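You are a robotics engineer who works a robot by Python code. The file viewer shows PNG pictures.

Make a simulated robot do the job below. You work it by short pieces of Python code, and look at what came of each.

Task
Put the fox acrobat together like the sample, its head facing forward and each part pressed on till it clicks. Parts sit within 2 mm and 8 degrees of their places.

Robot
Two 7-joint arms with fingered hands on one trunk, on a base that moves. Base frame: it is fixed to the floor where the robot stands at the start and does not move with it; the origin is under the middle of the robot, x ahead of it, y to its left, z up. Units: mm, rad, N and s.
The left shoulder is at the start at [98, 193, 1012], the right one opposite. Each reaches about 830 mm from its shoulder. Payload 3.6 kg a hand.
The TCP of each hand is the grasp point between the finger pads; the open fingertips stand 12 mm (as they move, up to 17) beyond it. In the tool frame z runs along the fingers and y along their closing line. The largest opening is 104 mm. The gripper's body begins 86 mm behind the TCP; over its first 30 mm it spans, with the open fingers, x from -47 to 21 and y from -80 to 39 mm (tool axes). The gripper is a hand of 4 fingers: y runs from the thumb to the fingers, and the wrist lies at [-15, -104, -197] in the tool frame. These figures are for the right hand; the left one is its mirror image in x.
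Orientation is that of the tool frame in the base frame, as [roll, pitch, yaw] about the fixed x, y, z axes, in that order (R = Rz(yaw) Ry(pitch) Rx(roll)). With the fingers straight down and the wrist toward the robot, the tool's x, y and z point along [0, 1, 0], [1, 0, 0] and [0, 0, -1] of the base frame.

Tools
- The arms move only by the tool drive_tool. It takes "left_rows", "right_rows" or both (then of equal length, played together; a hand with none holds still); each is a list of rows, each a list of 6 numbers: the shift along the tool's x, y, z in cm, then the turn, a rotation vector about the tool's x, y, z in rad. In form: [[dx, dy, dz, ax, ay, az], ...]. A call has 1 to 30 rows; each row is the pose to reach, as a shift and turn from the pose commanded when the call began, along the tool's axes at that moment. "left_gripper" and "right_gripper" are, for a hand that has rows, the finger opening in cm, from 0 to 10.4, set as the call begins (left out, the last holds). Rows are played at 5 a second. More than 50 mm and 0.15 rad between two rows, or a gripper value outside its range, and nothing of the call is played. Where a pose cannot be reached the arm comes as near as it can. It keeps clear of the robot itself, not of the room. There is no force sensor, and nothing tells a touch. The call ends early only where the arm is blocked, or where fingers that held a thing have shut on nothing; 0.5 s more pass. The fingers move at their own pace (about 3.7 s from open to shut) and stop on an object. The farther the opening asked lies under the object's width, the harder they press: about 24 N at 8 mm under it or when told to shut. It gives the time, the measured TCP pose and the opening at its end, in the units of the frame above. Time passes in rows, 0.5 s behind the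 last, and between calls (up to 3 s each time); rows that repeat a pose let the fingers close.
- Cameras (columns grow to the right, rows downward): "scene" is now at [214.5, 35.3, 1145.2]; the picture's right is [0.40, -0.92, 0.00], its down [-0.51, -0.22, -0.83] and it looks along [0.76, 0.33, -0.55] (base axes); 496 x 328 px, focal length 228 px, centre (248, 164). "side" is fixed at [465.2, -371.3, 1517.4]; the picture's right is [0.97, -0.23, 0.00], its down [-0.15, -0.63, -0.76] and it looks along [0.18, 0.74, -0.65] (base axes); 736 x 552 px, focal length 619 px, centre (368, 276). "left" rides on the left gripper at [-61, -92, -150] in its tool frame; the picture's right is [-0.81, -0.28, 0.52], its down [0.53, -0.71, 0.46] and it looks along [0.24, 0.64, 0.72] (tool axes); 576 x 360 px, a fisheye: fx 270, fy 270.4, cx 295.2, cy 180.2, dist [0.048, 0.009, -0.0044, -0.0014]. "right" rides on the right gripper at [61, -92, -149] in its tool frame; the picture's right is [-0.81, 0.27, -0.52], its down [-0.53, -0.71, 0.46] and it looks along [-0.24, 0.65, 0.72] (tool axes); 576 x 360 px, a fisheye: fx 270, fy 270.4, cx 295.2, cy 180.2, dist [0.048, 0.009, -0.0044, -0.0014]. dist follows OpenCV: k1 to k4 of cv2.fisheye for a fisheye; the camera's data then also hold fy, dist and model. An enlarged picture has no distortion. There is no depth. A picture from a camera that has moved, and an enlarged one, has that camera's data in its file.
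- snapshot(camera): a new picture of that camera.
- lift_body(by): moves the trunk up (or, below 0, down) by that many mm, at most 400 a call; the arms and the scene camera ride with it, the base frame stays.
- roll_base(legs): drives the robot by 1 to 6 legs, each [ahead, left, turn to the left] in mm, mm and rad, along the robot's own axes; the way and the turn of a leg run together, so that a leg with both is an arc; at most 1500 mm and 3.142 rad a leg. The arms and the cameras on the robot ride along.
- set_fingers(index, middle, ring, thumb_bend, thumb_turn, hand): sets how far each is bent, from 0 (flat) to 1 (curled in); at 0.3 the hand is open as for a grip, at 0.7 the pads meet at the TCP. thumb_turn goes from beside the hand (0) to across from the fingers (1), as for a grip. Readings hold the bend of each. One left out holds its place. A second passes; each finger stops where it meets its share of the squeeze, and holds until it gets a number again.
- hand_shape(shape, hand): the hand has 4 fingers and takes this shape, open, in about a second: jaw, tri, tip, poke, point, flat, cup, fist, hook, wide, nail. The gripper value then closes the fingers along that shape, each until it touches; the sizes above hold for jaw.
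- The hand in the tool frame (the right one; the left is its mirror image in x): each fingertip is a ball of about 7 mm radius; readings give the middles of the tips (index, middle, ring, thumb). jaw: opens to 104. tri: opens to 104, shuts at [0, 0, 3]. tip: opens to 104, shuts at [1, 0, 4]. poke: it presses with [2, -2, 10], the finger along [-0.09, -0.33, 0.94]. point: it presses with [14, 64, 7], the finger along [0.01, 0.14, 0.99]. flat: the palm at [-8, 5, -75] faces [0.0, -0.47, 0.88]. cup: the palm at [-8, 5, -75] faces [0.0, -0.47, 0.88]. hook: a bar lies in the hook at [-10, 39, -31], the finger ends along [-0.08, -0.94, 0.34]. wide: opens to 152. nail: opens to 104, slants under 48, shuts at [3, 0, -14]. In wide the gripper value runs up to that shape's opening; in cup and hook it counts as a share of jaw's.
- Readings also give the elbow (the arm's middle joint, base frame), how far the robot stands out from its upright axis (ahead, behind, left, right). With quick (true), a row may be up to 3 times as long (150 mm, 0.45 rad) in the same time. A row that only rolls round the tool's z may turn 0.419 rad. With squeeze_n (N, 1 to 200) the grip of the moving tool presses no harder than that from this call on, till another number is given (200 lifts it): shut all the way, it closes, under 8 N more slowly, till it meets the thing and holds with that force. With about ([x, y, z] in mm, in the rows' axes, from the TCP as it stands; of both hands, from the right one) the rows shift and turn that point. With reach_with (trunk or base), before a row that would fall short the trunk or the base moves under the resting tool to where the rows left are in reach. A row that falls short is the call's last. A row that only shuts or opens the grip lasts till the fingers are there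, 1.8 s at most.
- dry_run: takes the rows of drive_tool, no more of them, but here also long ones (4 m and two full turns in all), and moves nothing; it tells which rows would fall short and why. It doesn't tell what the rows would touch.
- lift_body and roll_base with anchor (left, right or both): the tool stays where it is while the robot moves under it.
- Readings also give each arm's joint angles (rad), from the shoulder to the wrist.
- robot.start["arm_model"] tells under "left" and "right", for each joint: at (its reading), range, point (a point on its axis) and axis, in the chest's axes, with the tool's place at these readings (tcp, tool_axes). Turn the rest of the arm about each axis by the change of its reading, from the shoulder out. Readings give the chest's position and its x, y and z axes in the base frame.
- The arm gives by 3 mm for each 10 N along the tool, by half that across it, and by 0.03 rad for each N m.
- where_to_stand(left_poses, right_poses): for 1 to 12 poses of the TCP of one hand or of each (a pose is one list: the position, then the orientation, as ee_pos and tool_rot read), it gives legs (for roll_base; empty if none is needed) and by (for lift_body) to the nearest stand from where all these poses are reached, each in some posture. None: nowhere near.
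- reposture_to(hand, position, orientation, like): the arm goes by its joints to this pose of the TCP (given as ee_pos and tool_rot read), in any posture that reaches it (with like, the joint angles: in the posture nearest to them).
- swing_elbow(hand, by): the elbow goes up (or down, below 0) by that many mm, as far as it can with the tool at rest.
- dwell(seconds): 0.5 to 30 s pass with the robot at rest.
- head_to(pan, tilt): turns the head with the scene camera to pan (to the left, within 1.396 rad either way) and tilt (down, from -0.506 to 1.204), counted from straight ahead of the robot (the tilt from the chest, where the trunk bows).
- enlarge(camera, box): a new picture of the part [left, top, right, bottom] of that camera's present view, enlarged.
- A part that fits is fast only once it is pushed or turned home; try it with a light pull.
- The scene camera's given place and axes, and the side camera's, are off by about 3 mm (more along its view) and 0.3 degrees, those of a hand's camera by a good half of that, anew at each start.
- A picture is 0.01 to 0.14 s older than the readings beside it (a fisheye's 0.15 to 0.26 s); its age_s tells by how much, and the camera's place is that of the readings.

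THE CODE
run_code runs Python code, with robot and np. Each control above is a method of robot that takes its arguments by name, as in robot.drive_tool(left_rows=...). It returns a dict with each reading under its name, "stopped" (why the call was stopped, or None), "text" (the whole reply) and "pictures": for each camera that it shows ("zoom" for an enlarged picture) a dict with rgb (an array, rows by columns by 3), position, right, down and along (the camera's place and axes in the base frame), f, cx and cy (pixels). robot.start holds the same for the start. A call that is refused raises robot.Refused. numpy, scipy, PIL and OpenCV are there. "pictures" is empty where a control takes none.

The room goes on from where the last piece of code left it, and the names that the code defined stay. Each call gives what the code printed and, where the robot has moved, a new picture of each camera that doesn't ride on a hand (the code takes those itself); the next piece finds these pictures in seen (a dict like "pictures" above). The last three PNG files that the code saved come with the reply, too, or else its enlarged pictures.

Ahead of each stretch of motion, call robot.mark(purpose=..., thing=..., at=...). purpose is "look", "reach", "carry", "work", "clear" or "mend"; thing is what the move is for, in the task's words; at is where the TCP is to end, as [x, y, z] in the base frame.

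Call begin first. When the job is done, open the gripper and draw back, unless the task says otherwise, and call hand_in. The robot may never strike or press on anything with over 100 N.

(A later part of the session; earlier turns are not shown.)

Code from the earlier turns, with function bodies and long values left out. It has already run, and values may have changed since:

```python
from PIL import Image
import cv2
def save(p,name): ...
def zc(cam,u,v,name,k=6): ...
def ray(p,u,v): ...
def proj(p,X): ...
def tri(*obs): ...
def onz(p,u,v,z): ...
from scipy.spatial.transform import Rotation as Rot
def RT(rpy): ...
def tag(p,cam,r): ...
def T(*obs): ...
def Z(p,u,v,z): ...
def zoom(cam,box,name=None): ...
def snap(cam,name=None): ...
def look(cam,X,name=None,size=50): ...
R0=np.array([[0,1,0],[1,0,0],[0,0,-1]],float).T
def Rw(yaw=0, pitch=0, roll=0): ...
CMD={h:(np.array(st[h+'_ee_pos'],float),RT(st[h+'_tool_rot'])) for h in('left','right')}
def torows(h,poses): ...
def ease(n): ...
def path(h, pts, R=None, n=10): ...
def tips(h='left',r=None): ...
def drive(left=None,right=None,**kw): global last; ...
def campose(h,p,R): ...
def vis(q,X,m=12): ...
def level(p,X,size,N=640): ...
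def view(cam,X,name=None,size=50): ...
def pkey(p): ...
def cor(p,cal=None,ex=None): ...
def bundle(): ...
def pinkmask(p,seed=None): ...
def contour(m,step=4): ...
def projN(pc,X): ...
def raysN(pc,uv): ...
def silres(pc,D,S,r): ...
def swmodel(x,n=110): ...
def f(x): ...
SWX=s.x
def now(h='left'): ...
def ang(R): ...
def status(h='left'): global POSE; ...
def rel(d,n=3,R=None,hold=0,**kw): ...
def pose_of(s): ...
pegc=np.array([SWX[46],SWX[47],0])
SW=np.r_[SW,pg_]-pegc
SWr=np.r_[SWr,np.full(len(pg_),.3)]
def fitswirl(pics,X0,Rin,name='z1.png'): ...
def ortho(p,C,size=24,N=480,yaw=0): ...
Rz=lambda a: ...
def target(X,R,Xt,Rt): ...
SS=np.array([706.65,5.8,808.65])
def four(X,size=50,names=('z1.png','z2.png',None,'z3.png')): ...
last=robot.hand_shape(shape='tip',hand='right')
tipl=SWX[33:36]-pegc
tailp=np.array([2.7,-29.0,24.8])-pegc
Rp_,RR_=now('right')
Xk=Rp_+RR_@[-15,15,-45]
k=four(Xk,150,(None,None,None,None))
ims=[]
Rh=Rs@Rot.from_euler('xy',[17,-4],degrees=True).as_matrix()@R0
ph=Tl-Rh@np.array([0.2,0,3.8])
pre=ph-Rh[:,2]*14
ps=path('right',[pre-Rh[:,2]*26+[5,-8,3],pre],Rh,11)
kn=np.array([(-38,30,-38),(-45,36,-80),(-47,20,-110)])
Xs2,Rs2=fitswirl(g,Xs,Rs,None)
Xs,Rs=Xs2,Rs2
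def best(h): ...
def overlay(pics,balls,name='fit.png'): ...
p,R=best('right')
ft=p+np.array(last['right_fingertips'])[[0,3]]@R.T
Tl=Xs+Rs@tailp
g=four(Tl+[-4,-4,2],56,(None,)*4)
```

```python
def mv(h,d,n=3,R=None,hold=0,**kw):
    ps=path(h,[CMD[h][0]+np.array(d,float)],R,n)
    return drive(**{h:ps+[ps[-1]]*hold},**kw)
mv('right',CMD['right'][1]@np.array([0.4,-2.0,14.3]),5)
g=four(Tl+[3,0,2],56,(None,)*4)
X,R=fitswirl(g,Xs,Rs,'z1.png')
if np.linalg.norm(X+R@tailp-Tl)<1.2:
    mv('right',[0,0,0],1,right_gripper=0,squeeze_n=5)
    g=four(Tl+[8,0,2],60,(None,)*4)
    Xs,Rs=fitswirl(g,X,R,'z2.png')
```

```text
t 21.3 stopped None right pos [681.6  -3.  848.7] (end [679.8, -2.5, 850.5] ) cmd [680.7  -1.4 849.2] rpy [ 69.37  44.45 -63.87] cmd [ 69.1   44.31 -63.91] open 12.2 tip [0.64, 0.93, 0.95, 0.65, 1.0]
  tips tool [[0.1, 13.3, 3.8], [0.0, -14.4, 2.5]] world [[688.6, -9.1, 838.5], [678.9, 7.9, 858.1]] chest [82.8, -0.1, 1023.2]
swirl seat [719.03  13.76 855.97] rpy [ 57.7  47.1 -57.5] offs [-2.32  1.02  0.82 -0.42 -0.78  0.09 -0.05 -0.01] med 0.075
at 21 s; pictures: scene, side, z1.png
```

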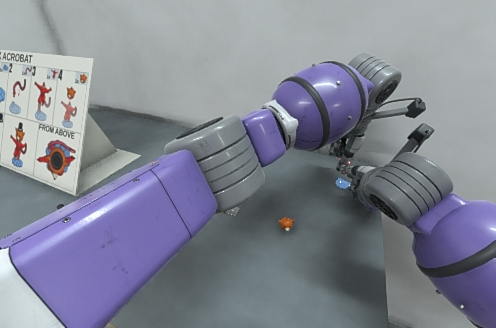

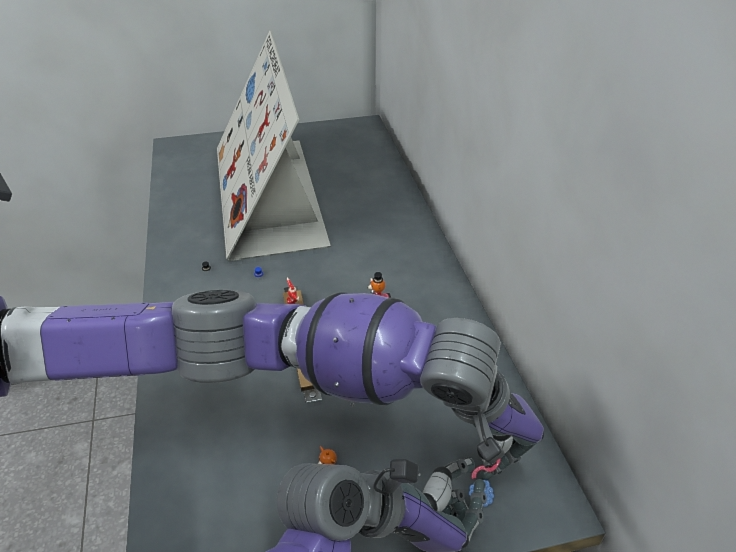

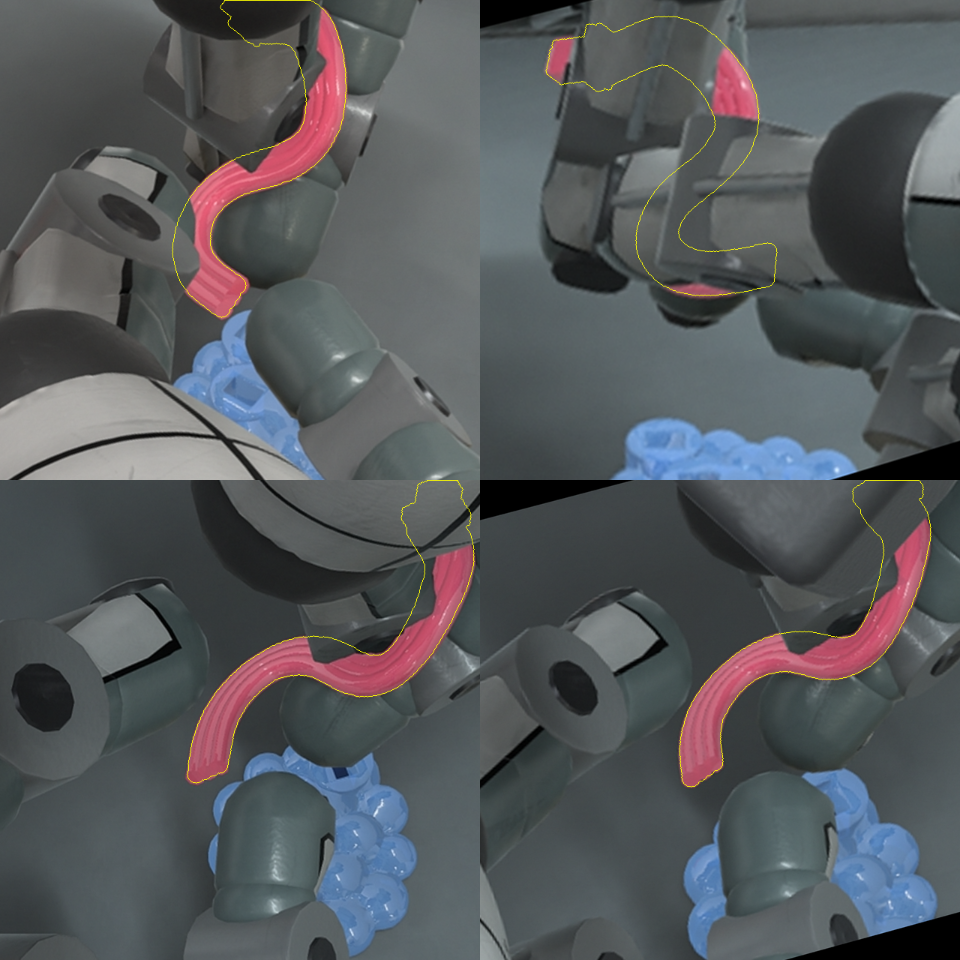

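```python
k=4/3
offs=[(-2.32,1.02),(0.82,-0.42),(-0.78,0.09),(-0.05,-0.01)]
def sh(p,o):
    q=cor(p);q['position']=q['position']-o[0]*q['right']-o[1]*q['down'];return q
gs=[sh(p,o) for p,o in zip(g,offs)]
ix=tri((gs[0],303*k,337*k),(gs[2],275*k,351*k),(gs[3],298*k,350*k),(gs[1],336*k,305*k))
th=tri((gs[0],125*k,215*k),(gs[2],137*k,175*k),(gs[3],142*k,180*k),(gs[1],165*k,213*k))
print(ix,th)
print('in part',R.T@(ix[0]-X),R.T@(th[0]-X),'mid',R.T@(th[0]+(ix[0]-th[0])*.52-X),'want',tailp)
print('tail moved',X+R@tailp-Tl);status('left')
```

```text
(array([688.5, -11.1, 838.5]), [0.1, 0.2, 0.3, 0.1]) (array([679.5,   8.4, 857.3]), [0.9, 0.9, 0.3, 1.3])
in part [ 15.90788085 -28.08974654  28.51617218] [-12.35024958 -28.92361775  24.58263388] mid [  2.34397824 -28.49000472  26.6280738 ] want [  2.63060156 -29.21314933  24.8       ]
tail moved [ 0.44860254  0.05463136 -1.17889825]
t 21.3 stopped None left pos [707.2   9.1 835.6] (end [709.0, 8.0, 836.0] ) cmd [708.6   7.6 835. ] rpy [ 1.7  12.69  8.15] cmd [ 1.85 12.64  8.27] open 0.1 tip [0.75, 1.0, 1.0, 0.76, 1.0]
  tips tool [[-3.6, -9.6, -2.2], [5.9, 8.0, -3.2]] world [[698.9, 4.2, 839.8], [714.9, 16.1, 837.2]] chest [82.8, -0.1, 1023.2]
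at 21 s; pictures: none, as the robot has not moved
```

```python
Xs,Rs=X,R
Rn=Rot.from_rotvec(Rs[:,1]*np.radians(4)).as_matrix()@CMD['right'][1]
mv('right',Rs@np.array([0.5,-0.6,-2.5]),3,R=Rn)
mv('right',[0,0,0],1,right_gripper=0,squeeze_n=5)
g=four(Tl+[8,0,2],60,(None,)*4)
Xs,Rs=fitswirl(g,Xs,Rs,'z2.png');status('left')
```

```text
t 22.3 stopped None right pos [683.2   0.3 847.4] (end [681.6, -0.4, 847.7] ) cmd [681.7   0.4 847.5] rpy [ 72.97  46.49 -58.76] cmd [ 72.41  46.62 -59.24] open 12.1 tip [0.64, 0.93, 0.95, 0.65, 1.0]
  tips tool [[0.1, 13.3, 3.8], [0.0, -14.4, 2.5]] world [[690.7, -5.0, 837.1], [679.9, 10.4, 857.4]] chest [82.8, -0.1, 1023.3]
t 23.2 stopped None right pos [682.1  -1.5 848. ] (end [682.2, -0.6, 846.8] ) cmd [681.7   0.4 847.5] rpy [ 72.69  46.52 -59.  ] cmd [ 72.41  46.62 -59.24] open 0.4 tip [0.68, 0.94, 0.96, 0.7, 1.0]
  tips tool [[0.8, 7.8, 4.5], [-0.3, -7.8, 2.9]] world [[688.6, -3.4, 842.0], [681.2, 5.2, 852.9]] chest [82.8, -0.1, 1023.3]
swirl seat [718.58  13.59 857.79] rpy [ 56.3  44.5 -58.7] offs [-2.56  0.45  0.04 -0.05  0.41  0.01  0.   -0.01] med 0.091
t 23.2 stopped None left pos [708.4   8.8 836.6] (end [708.6, 9.9, 835.0] ) cmd [708.6   7.6 835. ] rpy [ 1.66 12.75  8.33] cmd [ 1.85 12.64  8.27] open 0.1 tip [0.75, 1.0, 1.0, 0.76, 1.0]
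  tips tool [[-4.7, -10.5, -2.1], [6.8, 7.5, -2.9]] world [[699.4, 2.6, 840.9], [715.4, 16.6, 838.0]] chest [82.8, -0.1, 1023.3]
at 23 s; pictures: scene, side, z2.png
```

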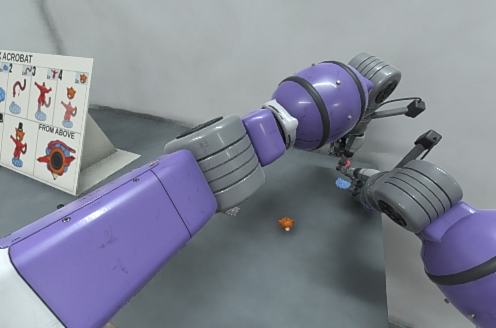

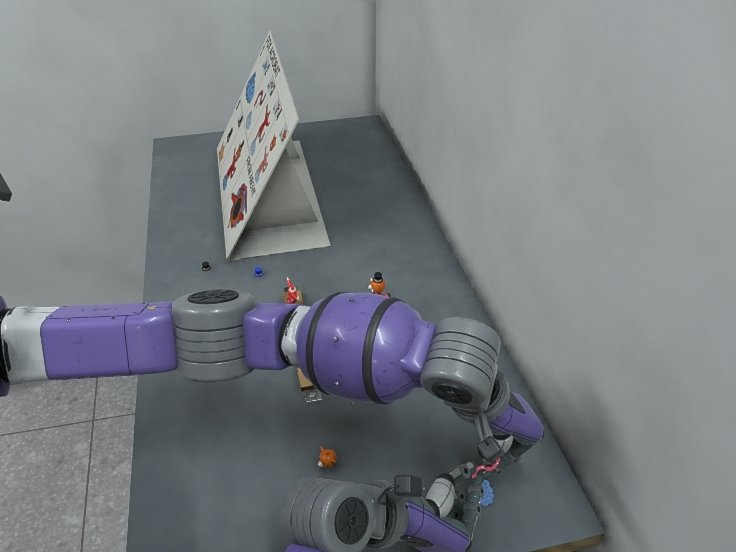

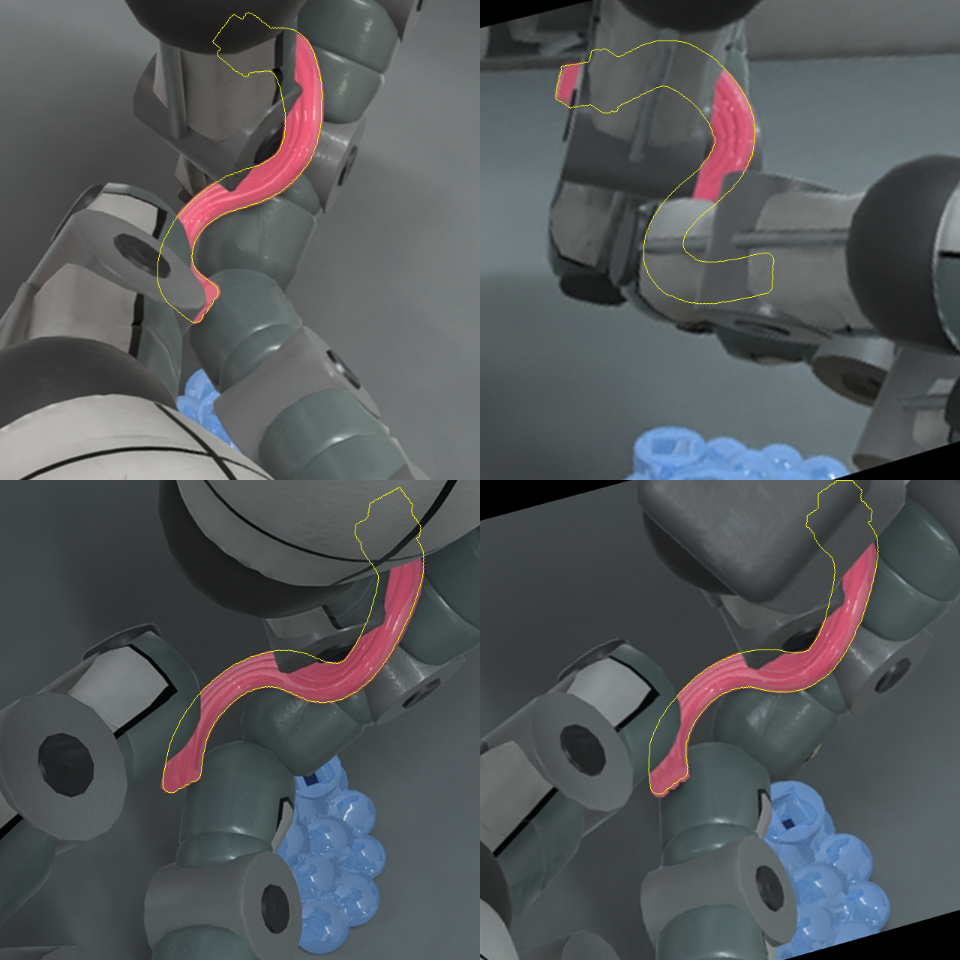

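```python
Lp,LR=best('left')
_,_,cl_,_=swmodel(SWX);cw=(cl_-pegc)@Rs.T+Xs
cw=np.r_[[Xs-6*Rs[:,2],Xs],cw[::8]]
print(((cw-Lp)@LR).round(1))
# thumb IP cap (on the -x side), index DIP cap
print('thumb IP cap',LR.T@(T((g[0],262*k,152*k),(g[3],320*k,170*k))[0]-Lp),T((g[0],262*k,152*k),(g[3],320*k,170*k))[1])
print('index DIP cap',LR.T@(T((g[0],346*k,183*k),(g[3],411*k,197*k),(g[2],424*k,211*k))[0]-Lp))
p,R=best('right')
print('right thumb IP cap (tool)',R.T@(T((g[0],142*k,256*k),(g[3],74*k,267*k),(g[2],66*k,285*k))[0]-p))
print('right index DIP cap (tool)',R.T@(T((g[0],313*k,355*k),(g[3],765*k,425*k),(g[2],274*k,428*k))[0]-p))
print('right tips in left tool',((p+np.array(last['right_fingertips'])[[0,3]]@R.T-Lp)@LR).round(1))
q=four([708,6,856],70,('z1.png','z2.png',None,None))
```

```text
[[  7.5   9.6 -22.1]
 [  3.4   5.5 -23.7]
 [  2.1   3.8 -23.7]
 [ -1.3   2.2 -25.6]
 [ -4.7   0.2 -27. ]
 [ -7.8  -2.8 -26.2]
 [-10.2  -6.  -23.8]
 [-11.4  -8.9 -20.4]
 [-10.2 -10.7 -16.7]
 [ -6.8 -11.2 -13.4]
 [ -3.1 -11.9 -10.6]
 [ -0.7 -14.6  -7.8]
 [ -0.8 -18.8  -6. ]
 [ -2.4 -22.9  -5.6]
 [ -4.9 -26.2  -6.2]
 [ -7.9 -29.2  -7.6]]
thumb IP cap [ -4.17511461  -5.98869046 -13.42339228] [1.3, 1.3]
index DIP cap [-11.66213405   7.01322476  -5.40436862]
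right thumb IP cap (tool) [  6.80065904 -18.37930174 -16.57066429]
right index DIP cap (tool) [10.92823206 41.57313429 11.3230367 ]
right tips in left tool [[ -9.2 -22.2  -0.9]
 [  0.6 -30.4 -10. ]]
at 23 s; pictures: z1.png, z2.png
```

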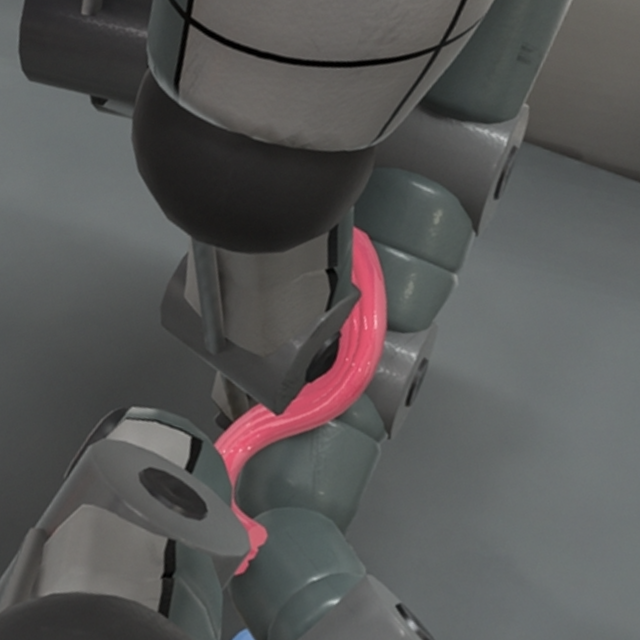

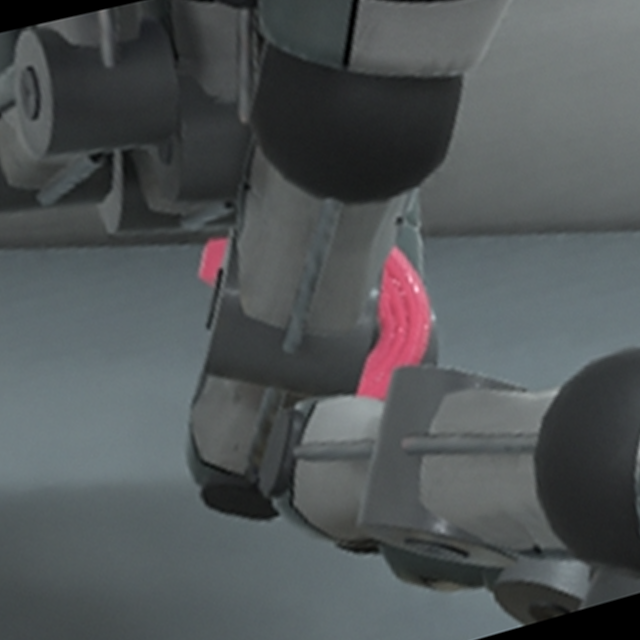

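```python
robot.mark(purpose='mend',thing='pink swirl',at=[712,35,836])
mv('left',CMD['left'][1]@np.array([2,3,0.5]),3)
last=robot.set_fingers(index=0.55,hand='left');status('left');status('right');print(last['left_fingertips'])
g=four([700,4,851],64,(None,)*4)
Xs,Rs=fitswirl(g,Xs,Rs,'z2.png')
```

```text
t 24.3 stopped None left pos [710.1   9.8 834.4] (end [710.1, 10.3, 833.3] ) cmd [711.2  10.  833.9] rpy [ 1.73 12.78  8.26] cmd [ 1.85 12.64  8.27] open 0.1 tip [0.76, 1.0, 1.0, 0.75, 1.0]
  tips tool [[-4.9, -11.0, -2.7], [6.8, 7.5, -2.9]] world [[700.7, 3.4, 839.3], [717.0, 17.6, 835.7]] chest [82.7, -0.1, 1023.3]
t 25.6 stopped None left pos [709.9   9.7 834.3] (end [710.0, 10.2, 833.2] ) cmd [711.2  10.  833.9] rpy [ 1.72 12.79  8.25] cmd [ 1.85 12.64  8.27] open 2.1 fingers [0.74, 1.0, 1.0, 0.77, 1.0]
  tips tool [[-4.5, -1.9, -2.2], [4.4, 12.5, -4.7]] world [[709.2, 5.0, 836.8], [722.4, 15.9, 836.3]] chest [82.8, -0.1, 1023.3]
t 25.6 stopped None right pos [683.4   0.  847.2] (end [683.3, 1.4, 848.1] ) cmd [681.7   0.4 847.5] rpy [ 72.85  46.64 -58.99] cmd [ 72.41  46.62 -59.24] open 0.0 tip [0.7, 0.97, 0.99, 0.7, 1.0]
  tips tool [[0.7, 6.2, 3.9], [-0.9, -5.9, 3.3]] world [[688.7, -1.3, 842.3], [683.1, 6.1, 850.2]] chest [82.8, -0.1, 1023.3]
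[[-4.5, -1.9, -2.2], [8.7, -1.4, -58.5], [25.5, -5.1, -65.8], [4.4, 12.5, -4.7]]
swirl seat [719.95  16.25 853.26] rpy [ 43.2  46.3 -65.4] offs [ 2.37 -2.78  2.47 -4.41  0.04  0.58  0.01 -0.02] med 0.225
at 26 s; pictures: scene, side, z2.png
```

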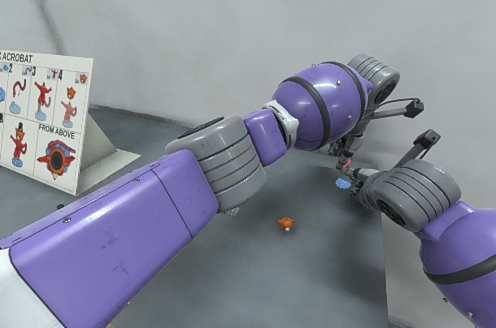

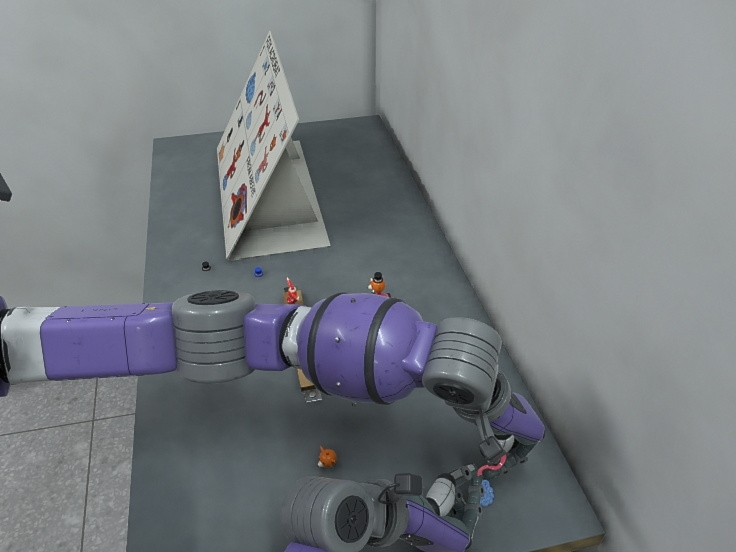

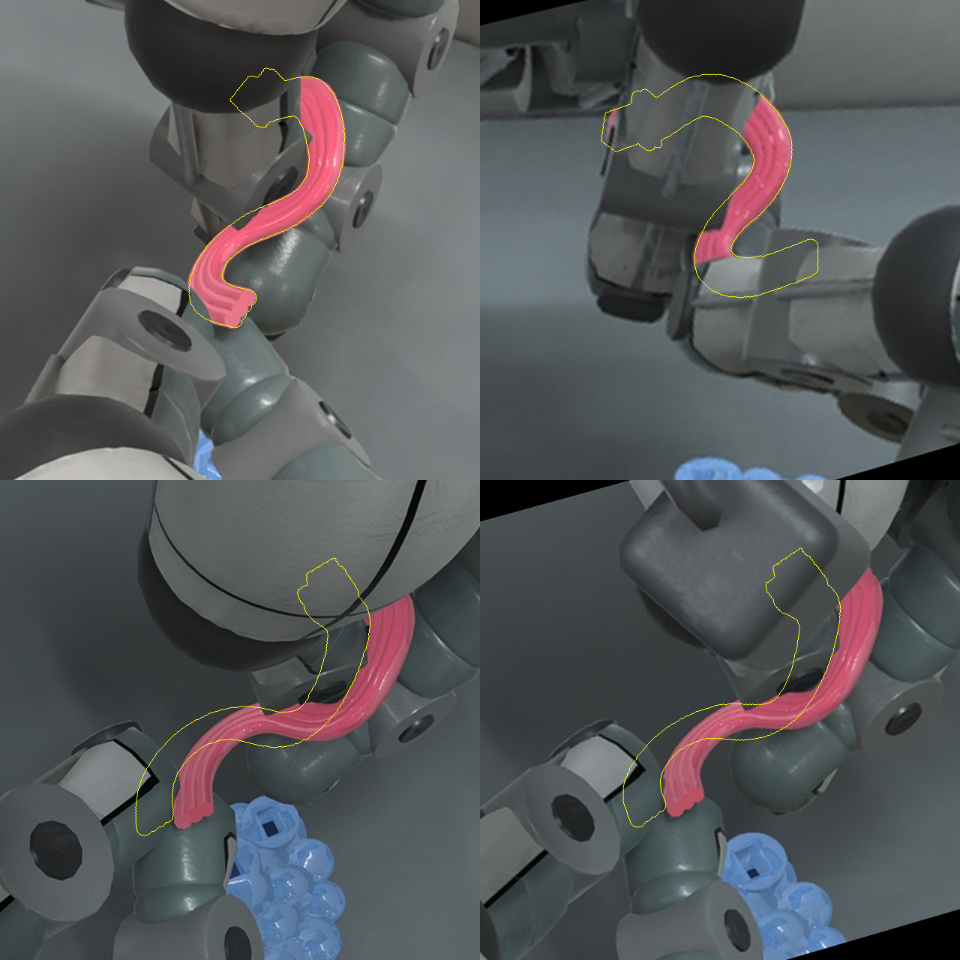

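```python
robot.mark(purpose='mend',thing='pink swirl',at=[640,55,842])
pRt,RRt=CMD['right']
Rv=Rw(-25,9,67)
rs=path('right',[pRt-RRt[:,2]*30+[0,-10,0],[622,-22,856]],Rv,13)
pL=CMD['left'][0]
ls=[CMD['left']]*2+path('left',[pL+[0,35,4],[640,55,842]],None,11)
print(robot.dry_run(right_rows=torows('right',rs),left_rows=torows('left',ls))['text'].split('\n')[0])
print([round(float((p+kn@R.T)[:,2].min())) for p,R in rs],[round(float(np.linalg.norm(a[0]-b[0]))) for a,b in zip(rs,ls)],[round(float(np.linalg.norm(a[0]+a[1]@[61,-92,-149]-b[0]-b[1]@[-61,-92,-149]))) for a,b in zip(rs,ls)])
drive(left=ls,right=rs,right_gripper=1.6)
g=four(CMD['left'][0]+[-6,-4,12],70,('z1.png','z2.png',None,'z3.png'))
```

```text
every row is in reach
[809, 809, 810, 812, 813, 816, 818, 821, 824, 827, 829, 831, 831] [35, 38, 44, 52, 61, 69, 74, 78, 80, 81, 81, 81, 80] [85, 88, 93, 100, 107, 113, 116, 118, 118, 118, 117, 116, 115]
t 28.7 stopped None left pos [640.6  54.5 842.6] (end [639.9, 55.2, 842.0] ) cmd [640.  55. 842.] rpy [ 1.69 12.73  8.19] cmd [ 1.85 12.64  8.27] open 1.9 fingers [0.55, 1.0, 1.0, 0.79, 1.0]
  tips tool [[-6.0, 26.1, 3.6], [0.2, 14.6, -5.5]] world [[665.8, 52.2, 833.2], [655.9, 56.8, 844.7]] chest [83.6, 0.2, 1023.7]
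t 28.7 stopped None right pos [624.4 -24.2 855.6] (end [624.6, -23.7, 856.7] ) cmd [622. -22. 856.] rpy [ 67.11   8.8  -24.92] cmd [ 67.   9. -25.] open 17.1 tip [0.64, 0.93, 0.95, 0.64, 1.0]
  tips tool [[1.0, 15.1, 4.0], [-0.1, -16.1, 2.5]] world [[639.6, -26.8, 852.6], [610.8, -15.4, 857.0]] chest [83.6, 0.2, 1023.7]
at 29 s; pictures: scene, side, z1.png, z2.png, z3.png
```

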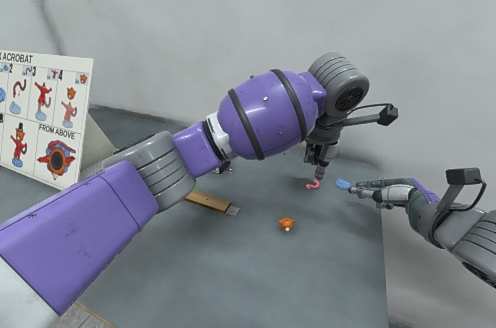

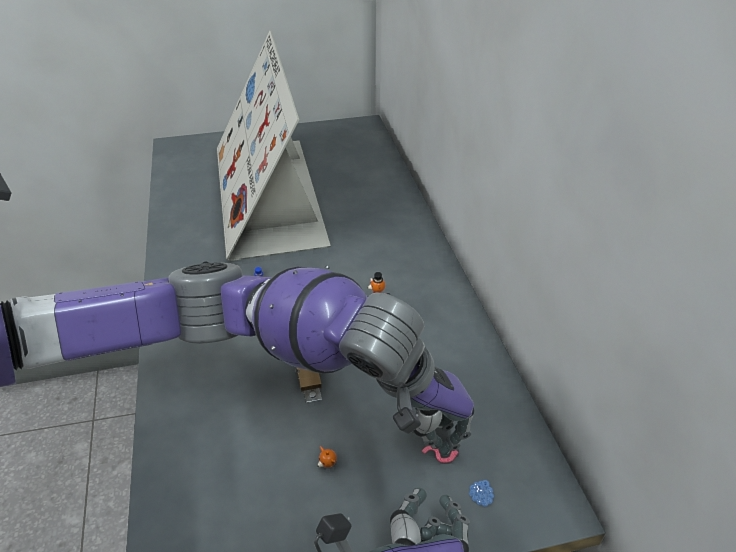

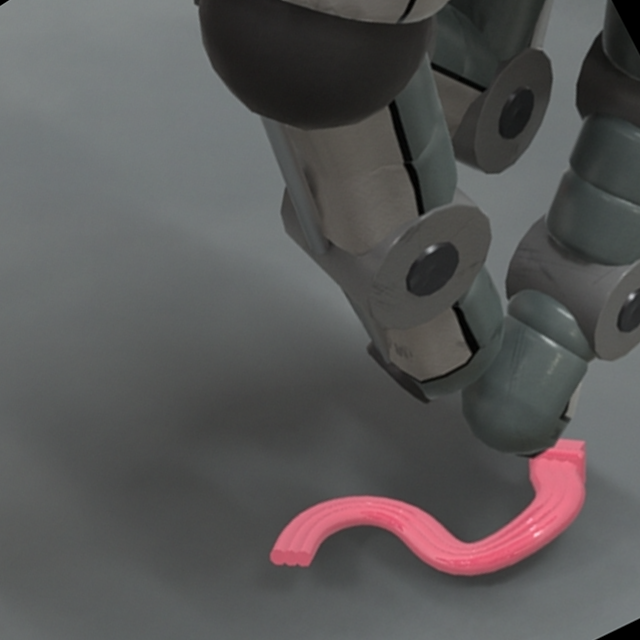

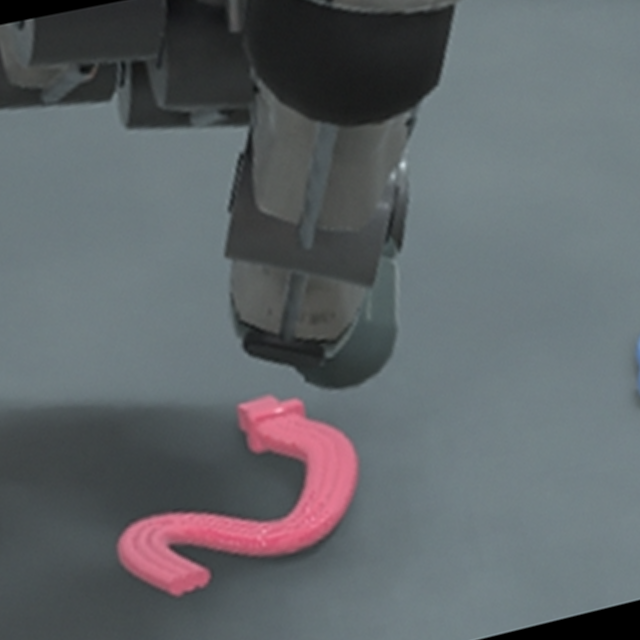

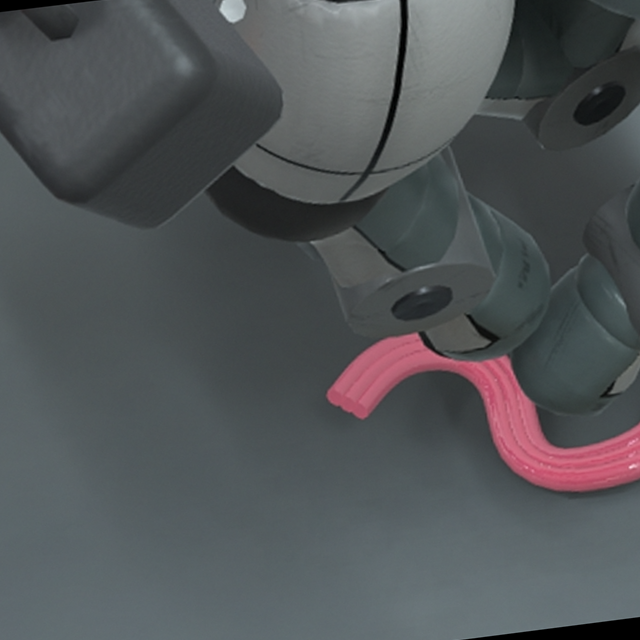

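```python
tipw=T((g[0],291,557),(g[1],190,584),(g[3],349,406));print(tipw);tipw=tipw[0]
arch=Z(g[3],560,470,802);col=T((g[0],558,450),(g[1],278,418))[0];print(arch,col)
A=np.array([tipl,[6.3,-8,19],[0,0,1]]);B=np.array([tipw,arch,col])
Rin=Rot.align_vectors(B-B.mean(0),A-A.mean(0))[0].as_matrix();X=B.mean(0)-Rin@A.mean(0)
g=four(B.mean(0),64,(None,)*4)
X,R=fitswirl(g,X,Rin,None);X,R=fitswirl(g,X,R,None);Xs,Rs=fitswirl(g,X,R,'fit.png')
print(Rs.round(2));SWw=SW@Rs.T+Xs;print('lowest',(SWw[:,2]-SWr).min())
for a,b in zip((cl_-pegc)[::6],((cl_-pegc)@Rs.T+Xs)[::6]): print(a.round(1),b.round(1))
print('peg tip',Xs-6*Rs[:,2])
```

```text
(array([643.7,  66.8, 807.8]), [2.4, 1.4, 1.2])
[665.3  53.9 802. ] [682.4  58.2 806.8]
swirl seat [684.71  59.15 803.33] rpy [  -8.2   75.1 -155.3] offs [-1.07  0.87  0.3  -0.1   2.02  0.16  0.05 -0.06] med 0.109
swirl seat [684.73  59.16 803.34] rpy [  -8.1   75.  -155.3] offs [-1.08  0.89  0.31 -0.07  2.01  0.18  0.04 -0.04] med 0.107
swirl seat [684.71  59.09 803.37] rpy [  -8.2   75.1 -155.3] offs [-1.12  0.87  0.24 -0.06  1.98  0.14  0.02 -0.08] med 0.106
[[-0.23  0.54 -0.81]
 [-0.11 -0.84 -0.53]
 [-0.97 -0.04  0.26]]
lowest 800.4003288816454
[ 0.2 -0.6  2.1] [682.7  58.5 803.7]
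[0.6 0.5 5. ] [680.8  56.  804. ]
[0.9 1.6 8. ] [678.9  53.4 804.5]
[ 1.5  1.7 11.1] [676.3  51.7 804.7]
[ 2.5  0.3 13.9] [673.   51.2 804.5]
[ 3.8 -1.8 16.4] [669.6  51.5 803.9]
[ 5.1 -4.5 18.3] [666.3  52.6 803.2]
[ 6.2 -7.5 19.1] [663.7  54.7 802.6]
[  6.5 -10.7  18.4] [662.5  57.7 802.2]
[  6.2 -13.6  16.4] [662.7  61.2 802.1]
[  5.5 -16.1  14. ] [663.4  64.7 802.2]
[  4.6 -19.1  12.4] [663.3  68.1 802.8]
[  3.8 -22.5  12.3] [661.7  71.1 803.6]
[  3.3 -25.5  13.9] [659.   72.8 804.7]
[  2.9 -27.6  16.6] [655.7  73.2 805.8]
[  2.7 -28.8  19.6] [652.7  72.7 806.8]
[  2.6 -29.3  22.7] [650.   71.5 807.7]
[  2.6 -29.2  26. ] [647.3  69.7 808.6]
[  2.7 -28.9  29.4] [644.7  67.5 809.4]
peg tip [689.56663035  62.26277079 801.84191043]
at 29 s; pictures: fit.png
```

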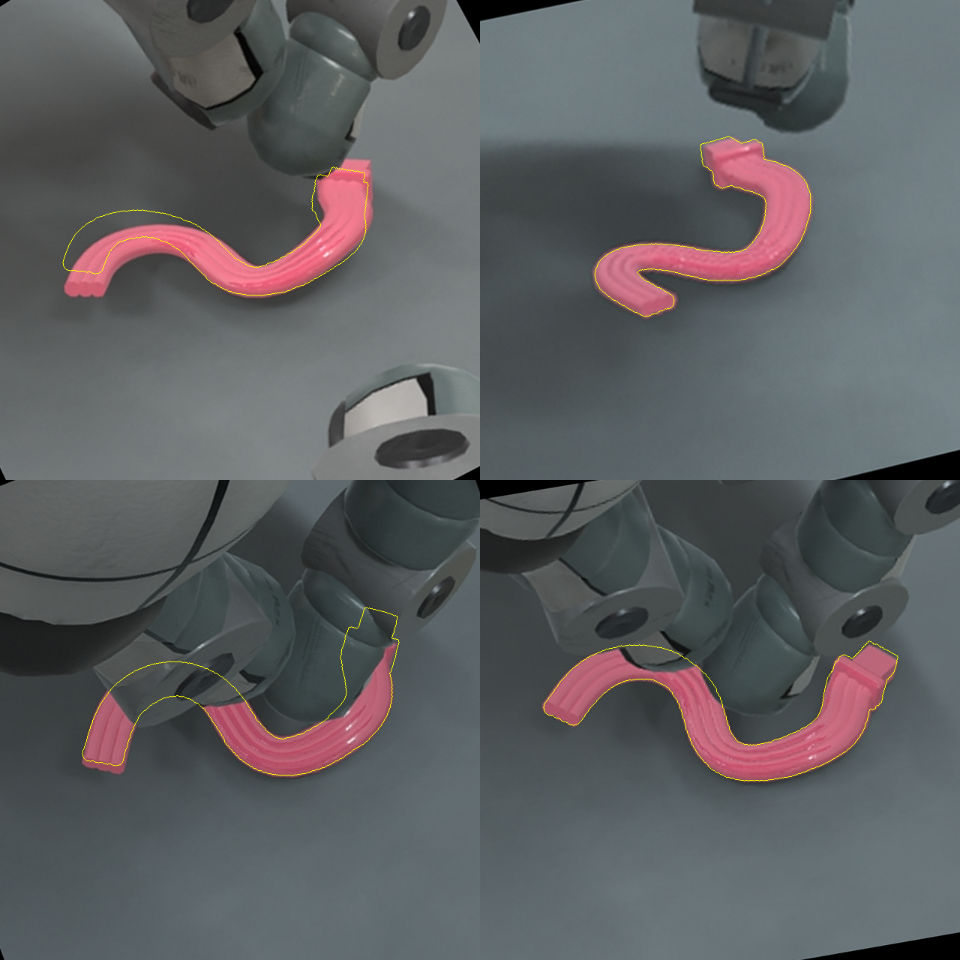

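```python
Lpark=([560,240,900],Rw(0,0))
mid=Xs+Rs@np.array([2,-14,14.2])
for yaw,roll in[(-42,40),(-42,30),(-42,20),(-42,10)]:
    Rh=Rw(yaw,0,roll);ph=np.r_[mid[:2],808]-Rh@[0,0,3.5]
    for cyaw in(-4,-40):
        M=Rz(cyaw)@Rs.T;pi_=SS+[0,0,5]+M@(ph-Xs);Ri=M@Rh
        rs=path('right',[ph],Rh,4)
        rv=Rot.from_matrix(Rh.T@Ri).as_rotvec()
        rs+=[(ph+(pi_-ph)*s+[0,0,60*np.sin(np.pi*s)**.5],Rh@Rot.from_rotvec(rv*s).as_matrix()) for s in np.linspace(.05,.999,20)]
        print(yaw,roll,cyaw,'ins',pi_.round(),ang(Ri),'wrist',(pi_+Ri@[-15,-104,-197]).round(),robot.dry_run(right_rows=torows('right',rs),left_rows=torows('left',[Lpark]*len(rs)))['text'].split('\n')[0])
```

```text
-42 40 -4 ins [703.  -8. 831.] [-34.73  14.33  92.04] wrist [ 606.  -70. 1022.] right hand would fall short: row 19, 20, 21, 22, 23, 24 (row 19: joint 7 at its end (1 is at the shoulder); short by 4.0 mm and 0.105 rad; the last pose is in reach with the trunk moved by -50.0 mm; with reach_with the robot looks for a place from which the rows are in reach)
-42 40 -40 ins [696.  -3. 831.] [-34.73  14.33  56.04] wrist [ 581.    4. 1022.] right hand would fall short: row 24 (row 24: joint 7 at its end (1 is at the shoulder); short by 19.0 mm and 0.122 rad; the last pose is in reach with the trunk moved by 100.0 mm; with reach_with the robot looks for a place from which the rows are in reach)
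-42 30 -4 ins [703.  -8. 831.] [-44.73  14.33  92.04] wrist [ 577.  -76. 1002.] right hand would fall short: row 22, 23, 24 (row 22: joint 3, 7 at its end (1 is at the shoulder); short by 6.0 mm and 0.122 rad; the last pose is in reach with the trunk moved by -50.0 mm; with reach_with the robot looks for a place from which the rows are in reach)
-42 30 -40 ins [696.  -3. 831.] [-44.73  14.33  56.04] wrist [ 554.   16. 1002.] every row is in reach
-42 20 -4 ins [702.  -8. 830.] [-54.73  14.33  92.04] wrist [553. -83. 978.] every row is in reach
-42 20 -40 ins [695.  -3. 830.] [-54.73  14.33  56.04] wrist [530.  25. 978.] every row is in reach
-42 10 -4 ins [702.  -8. 830.] [-64.73  14.33  92.04] wrist [533. -91. 950.] every row is in reach
-42 10 -40 ins [695.  -3. 830.] [-64.73  14.33  56.04] wrist [510.  30. 950.] every row is in reach
at 29 s; pictures: scene, side
```

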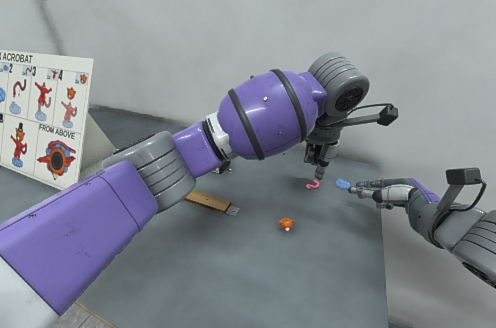

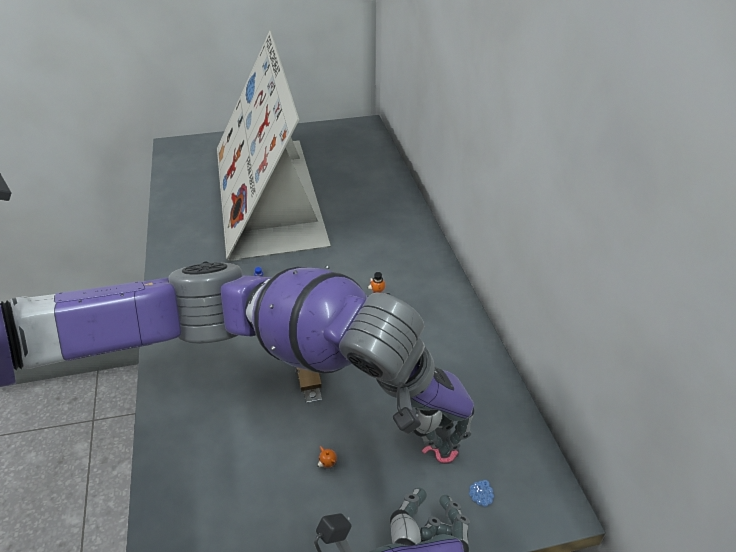

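```python
Rh=Rw(-42,0,20);ph=np.r_[mid[:2],808]-Rh@[0,0,0]
robot.mark(purpose='mend',thing='pink swirl',at=ph.round(1).tolist())
last=robot.hand_shape(shape='nail',hand='right')
pre=ph-Rh[:,2]*30
ls=path('left',[CMD['left'][0]+[0,60,50],[570,250,905]],Rw(-15,-8),13)
rs=[CMD['right']]*3+path('right',[pre+[-15,-25,20],pre],Rh,10)
print(robot.dry_run(right_rows=torows('right',rs),left_rows=torows('left',ls))['text'].split('\n')[0])
print([round(float(np.linalg.norm(a[0]+a[1]@[61,-92,-149]-b[0]-b[1]@[-61,-92,-149]))) for a,b in zip(rs,ls)])
print([(a[0]+a[1]@[61,-92,-149]).round().tolist() for a in rs[-1:]],[(a[0]+a[1]@[-61,-92,-149]).round().tolist() for a in ls[-1:]])
```

```text
every row is in reach
[118, 123, 133, 138, 137, 134, 132, 133, 140, 151, 165, 176, 183]
[[594.0, 122.0, 997.0]] [[446.0, 220.0, 1040.0]]
at 30 s; pictures: scene, side
```

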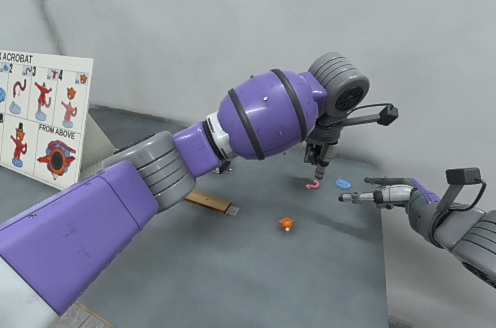

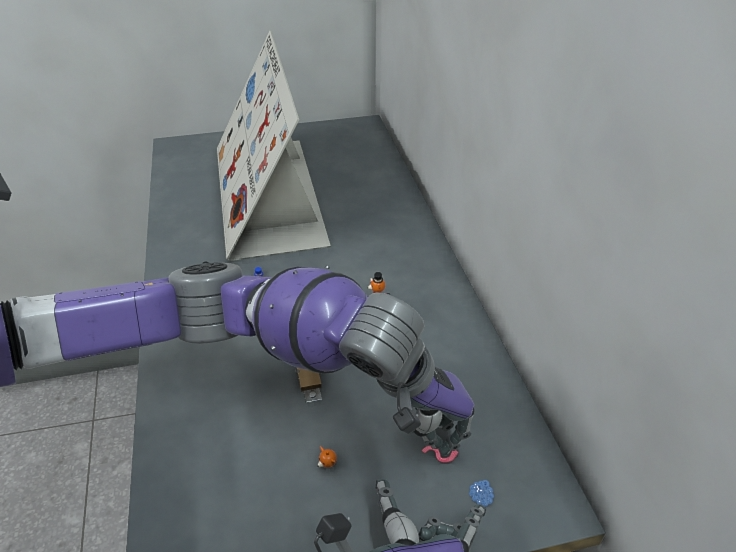

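```python
drive(left=ls,right=rs,right_gripper=4.6,left_gripper=3.0)
print(last['right_fingertips'])
g=four(mid+[-4,-4,14],90,('z1.png','z2.png','z3.png',None))
```

```text
t 35.2 stopped None left pos [571.5 252.2 906. ] (end [571.6, 252.1, 905.2] ) cmd [570. 250. 905.] rpy [  0.16  -7.91 -15.03] cmd [ -0.  -8. -15.] open 29.3 tip [0.58, 0.93, 0.95, 0.59, 1.0]
  tips tool [[0.0, 22.3, 4.0], [0.2, -23.1, 2.8]] world [[593.3, 246.3, 905.1], [549.8, 258.2, 900.1]] chest [82.3, -0.6, 1025.4]
t 35.2 stopped None right pos [658.7  56.  837. ] (end [657.6, 56.2, 836.8] ) cmd [658.3  55.5 836.2] rpy [ 20.12  -0.17 -41.73] cmd [ 20.   0. -42.] open 45.0 nail [0.61, 0.93, 0.95, 0.39, 1.0]
  tips tool [[0.3, 30.0, -14.3], [1.2, -31.5, -15.0]] world [[678.0, 32.6, 850.6], [632.5, 74.0, 851.4]] chest [82.3, -0.6, 1025.4]
[[0.3, 30.0, -14.3], [-8.9, -4.4, -47.5], [-24.5, -6.3, -54.8], [1.2, -31.5, -15.0]]
at 35 s; pictures: scene, side, z1.png, z2.png, z3.png
```

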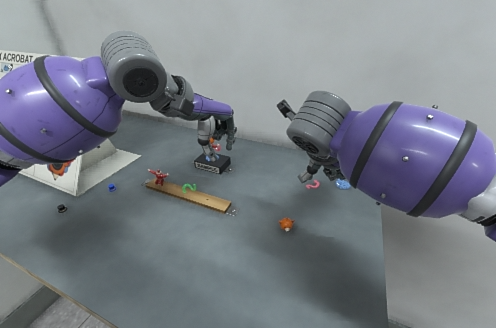

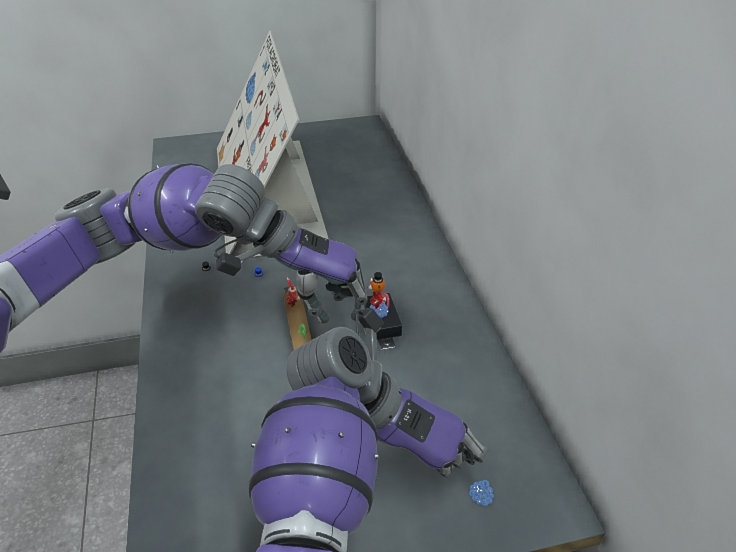

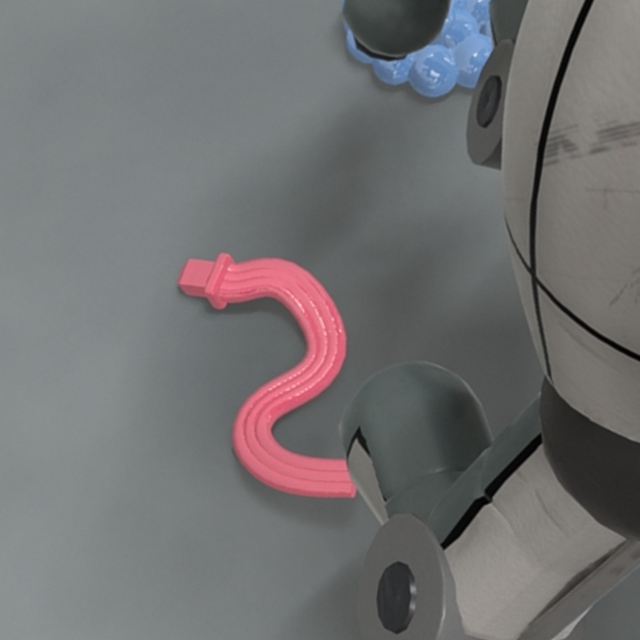

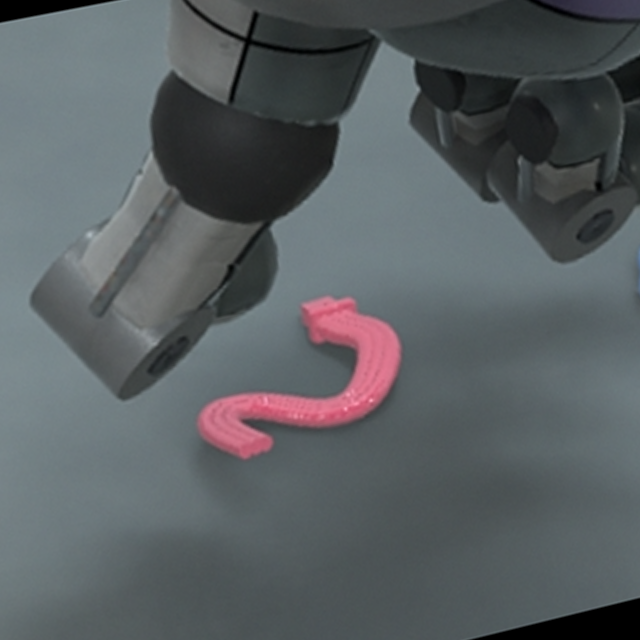

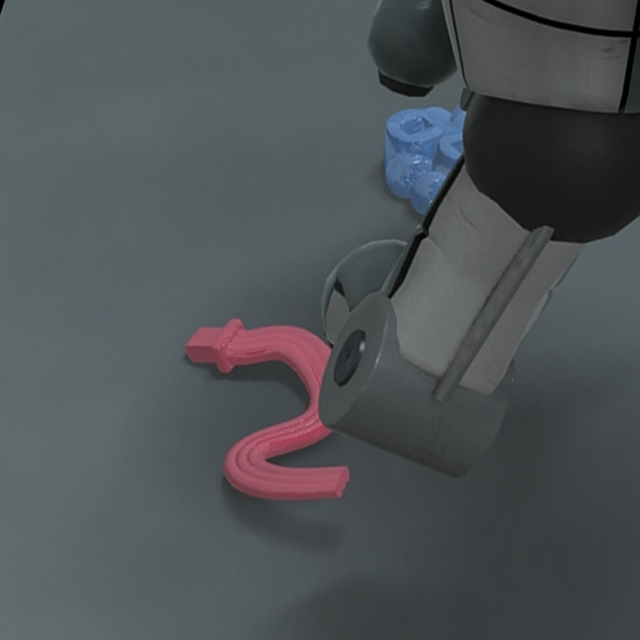

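```python
g=four(mid,64,(None,)*4)
Xs,Rs=fitswirl(g[:3],Xs,Rs,None);SWw=SW@Rs.T+Xs;print('lowest',(SWw[:,2]-SWr).min(),Rs.round(2))
p,R=best('right');ft=p+np.array(last['right_fingertips'])[[0,3]]@R.T
a=four(ft[0],44,(None,)*4);overlay(a,[(ft[0],7)],'z1.png')
b=four(ft[1],44,(None,)*4);overlay(b,[(ft[1],8)],'z2.png')
p,R=best('left');fl=p+np.array(last['left_fingertips'])[[0,3]]@R.T
c=view('right',fl.mean(0),'z3.png',90)
```

```text
swirl seat [684.99  59.26 807.35] rpy [  -3.1   72.4 -150.6] offs [-0.51  3.5   0.26  3.78 -0.54  6.34] med 0.061
lowest 804.2507254246733 [[-0.26  0.53 -0.8 ]
 [-0.15 -0.84 -0.51]
 [-0.95 -0.02  0.3 ]]
right out of view -39.576791097622106 455.6637760402271
at 35 s; pictures: z1.png, z2.png
```

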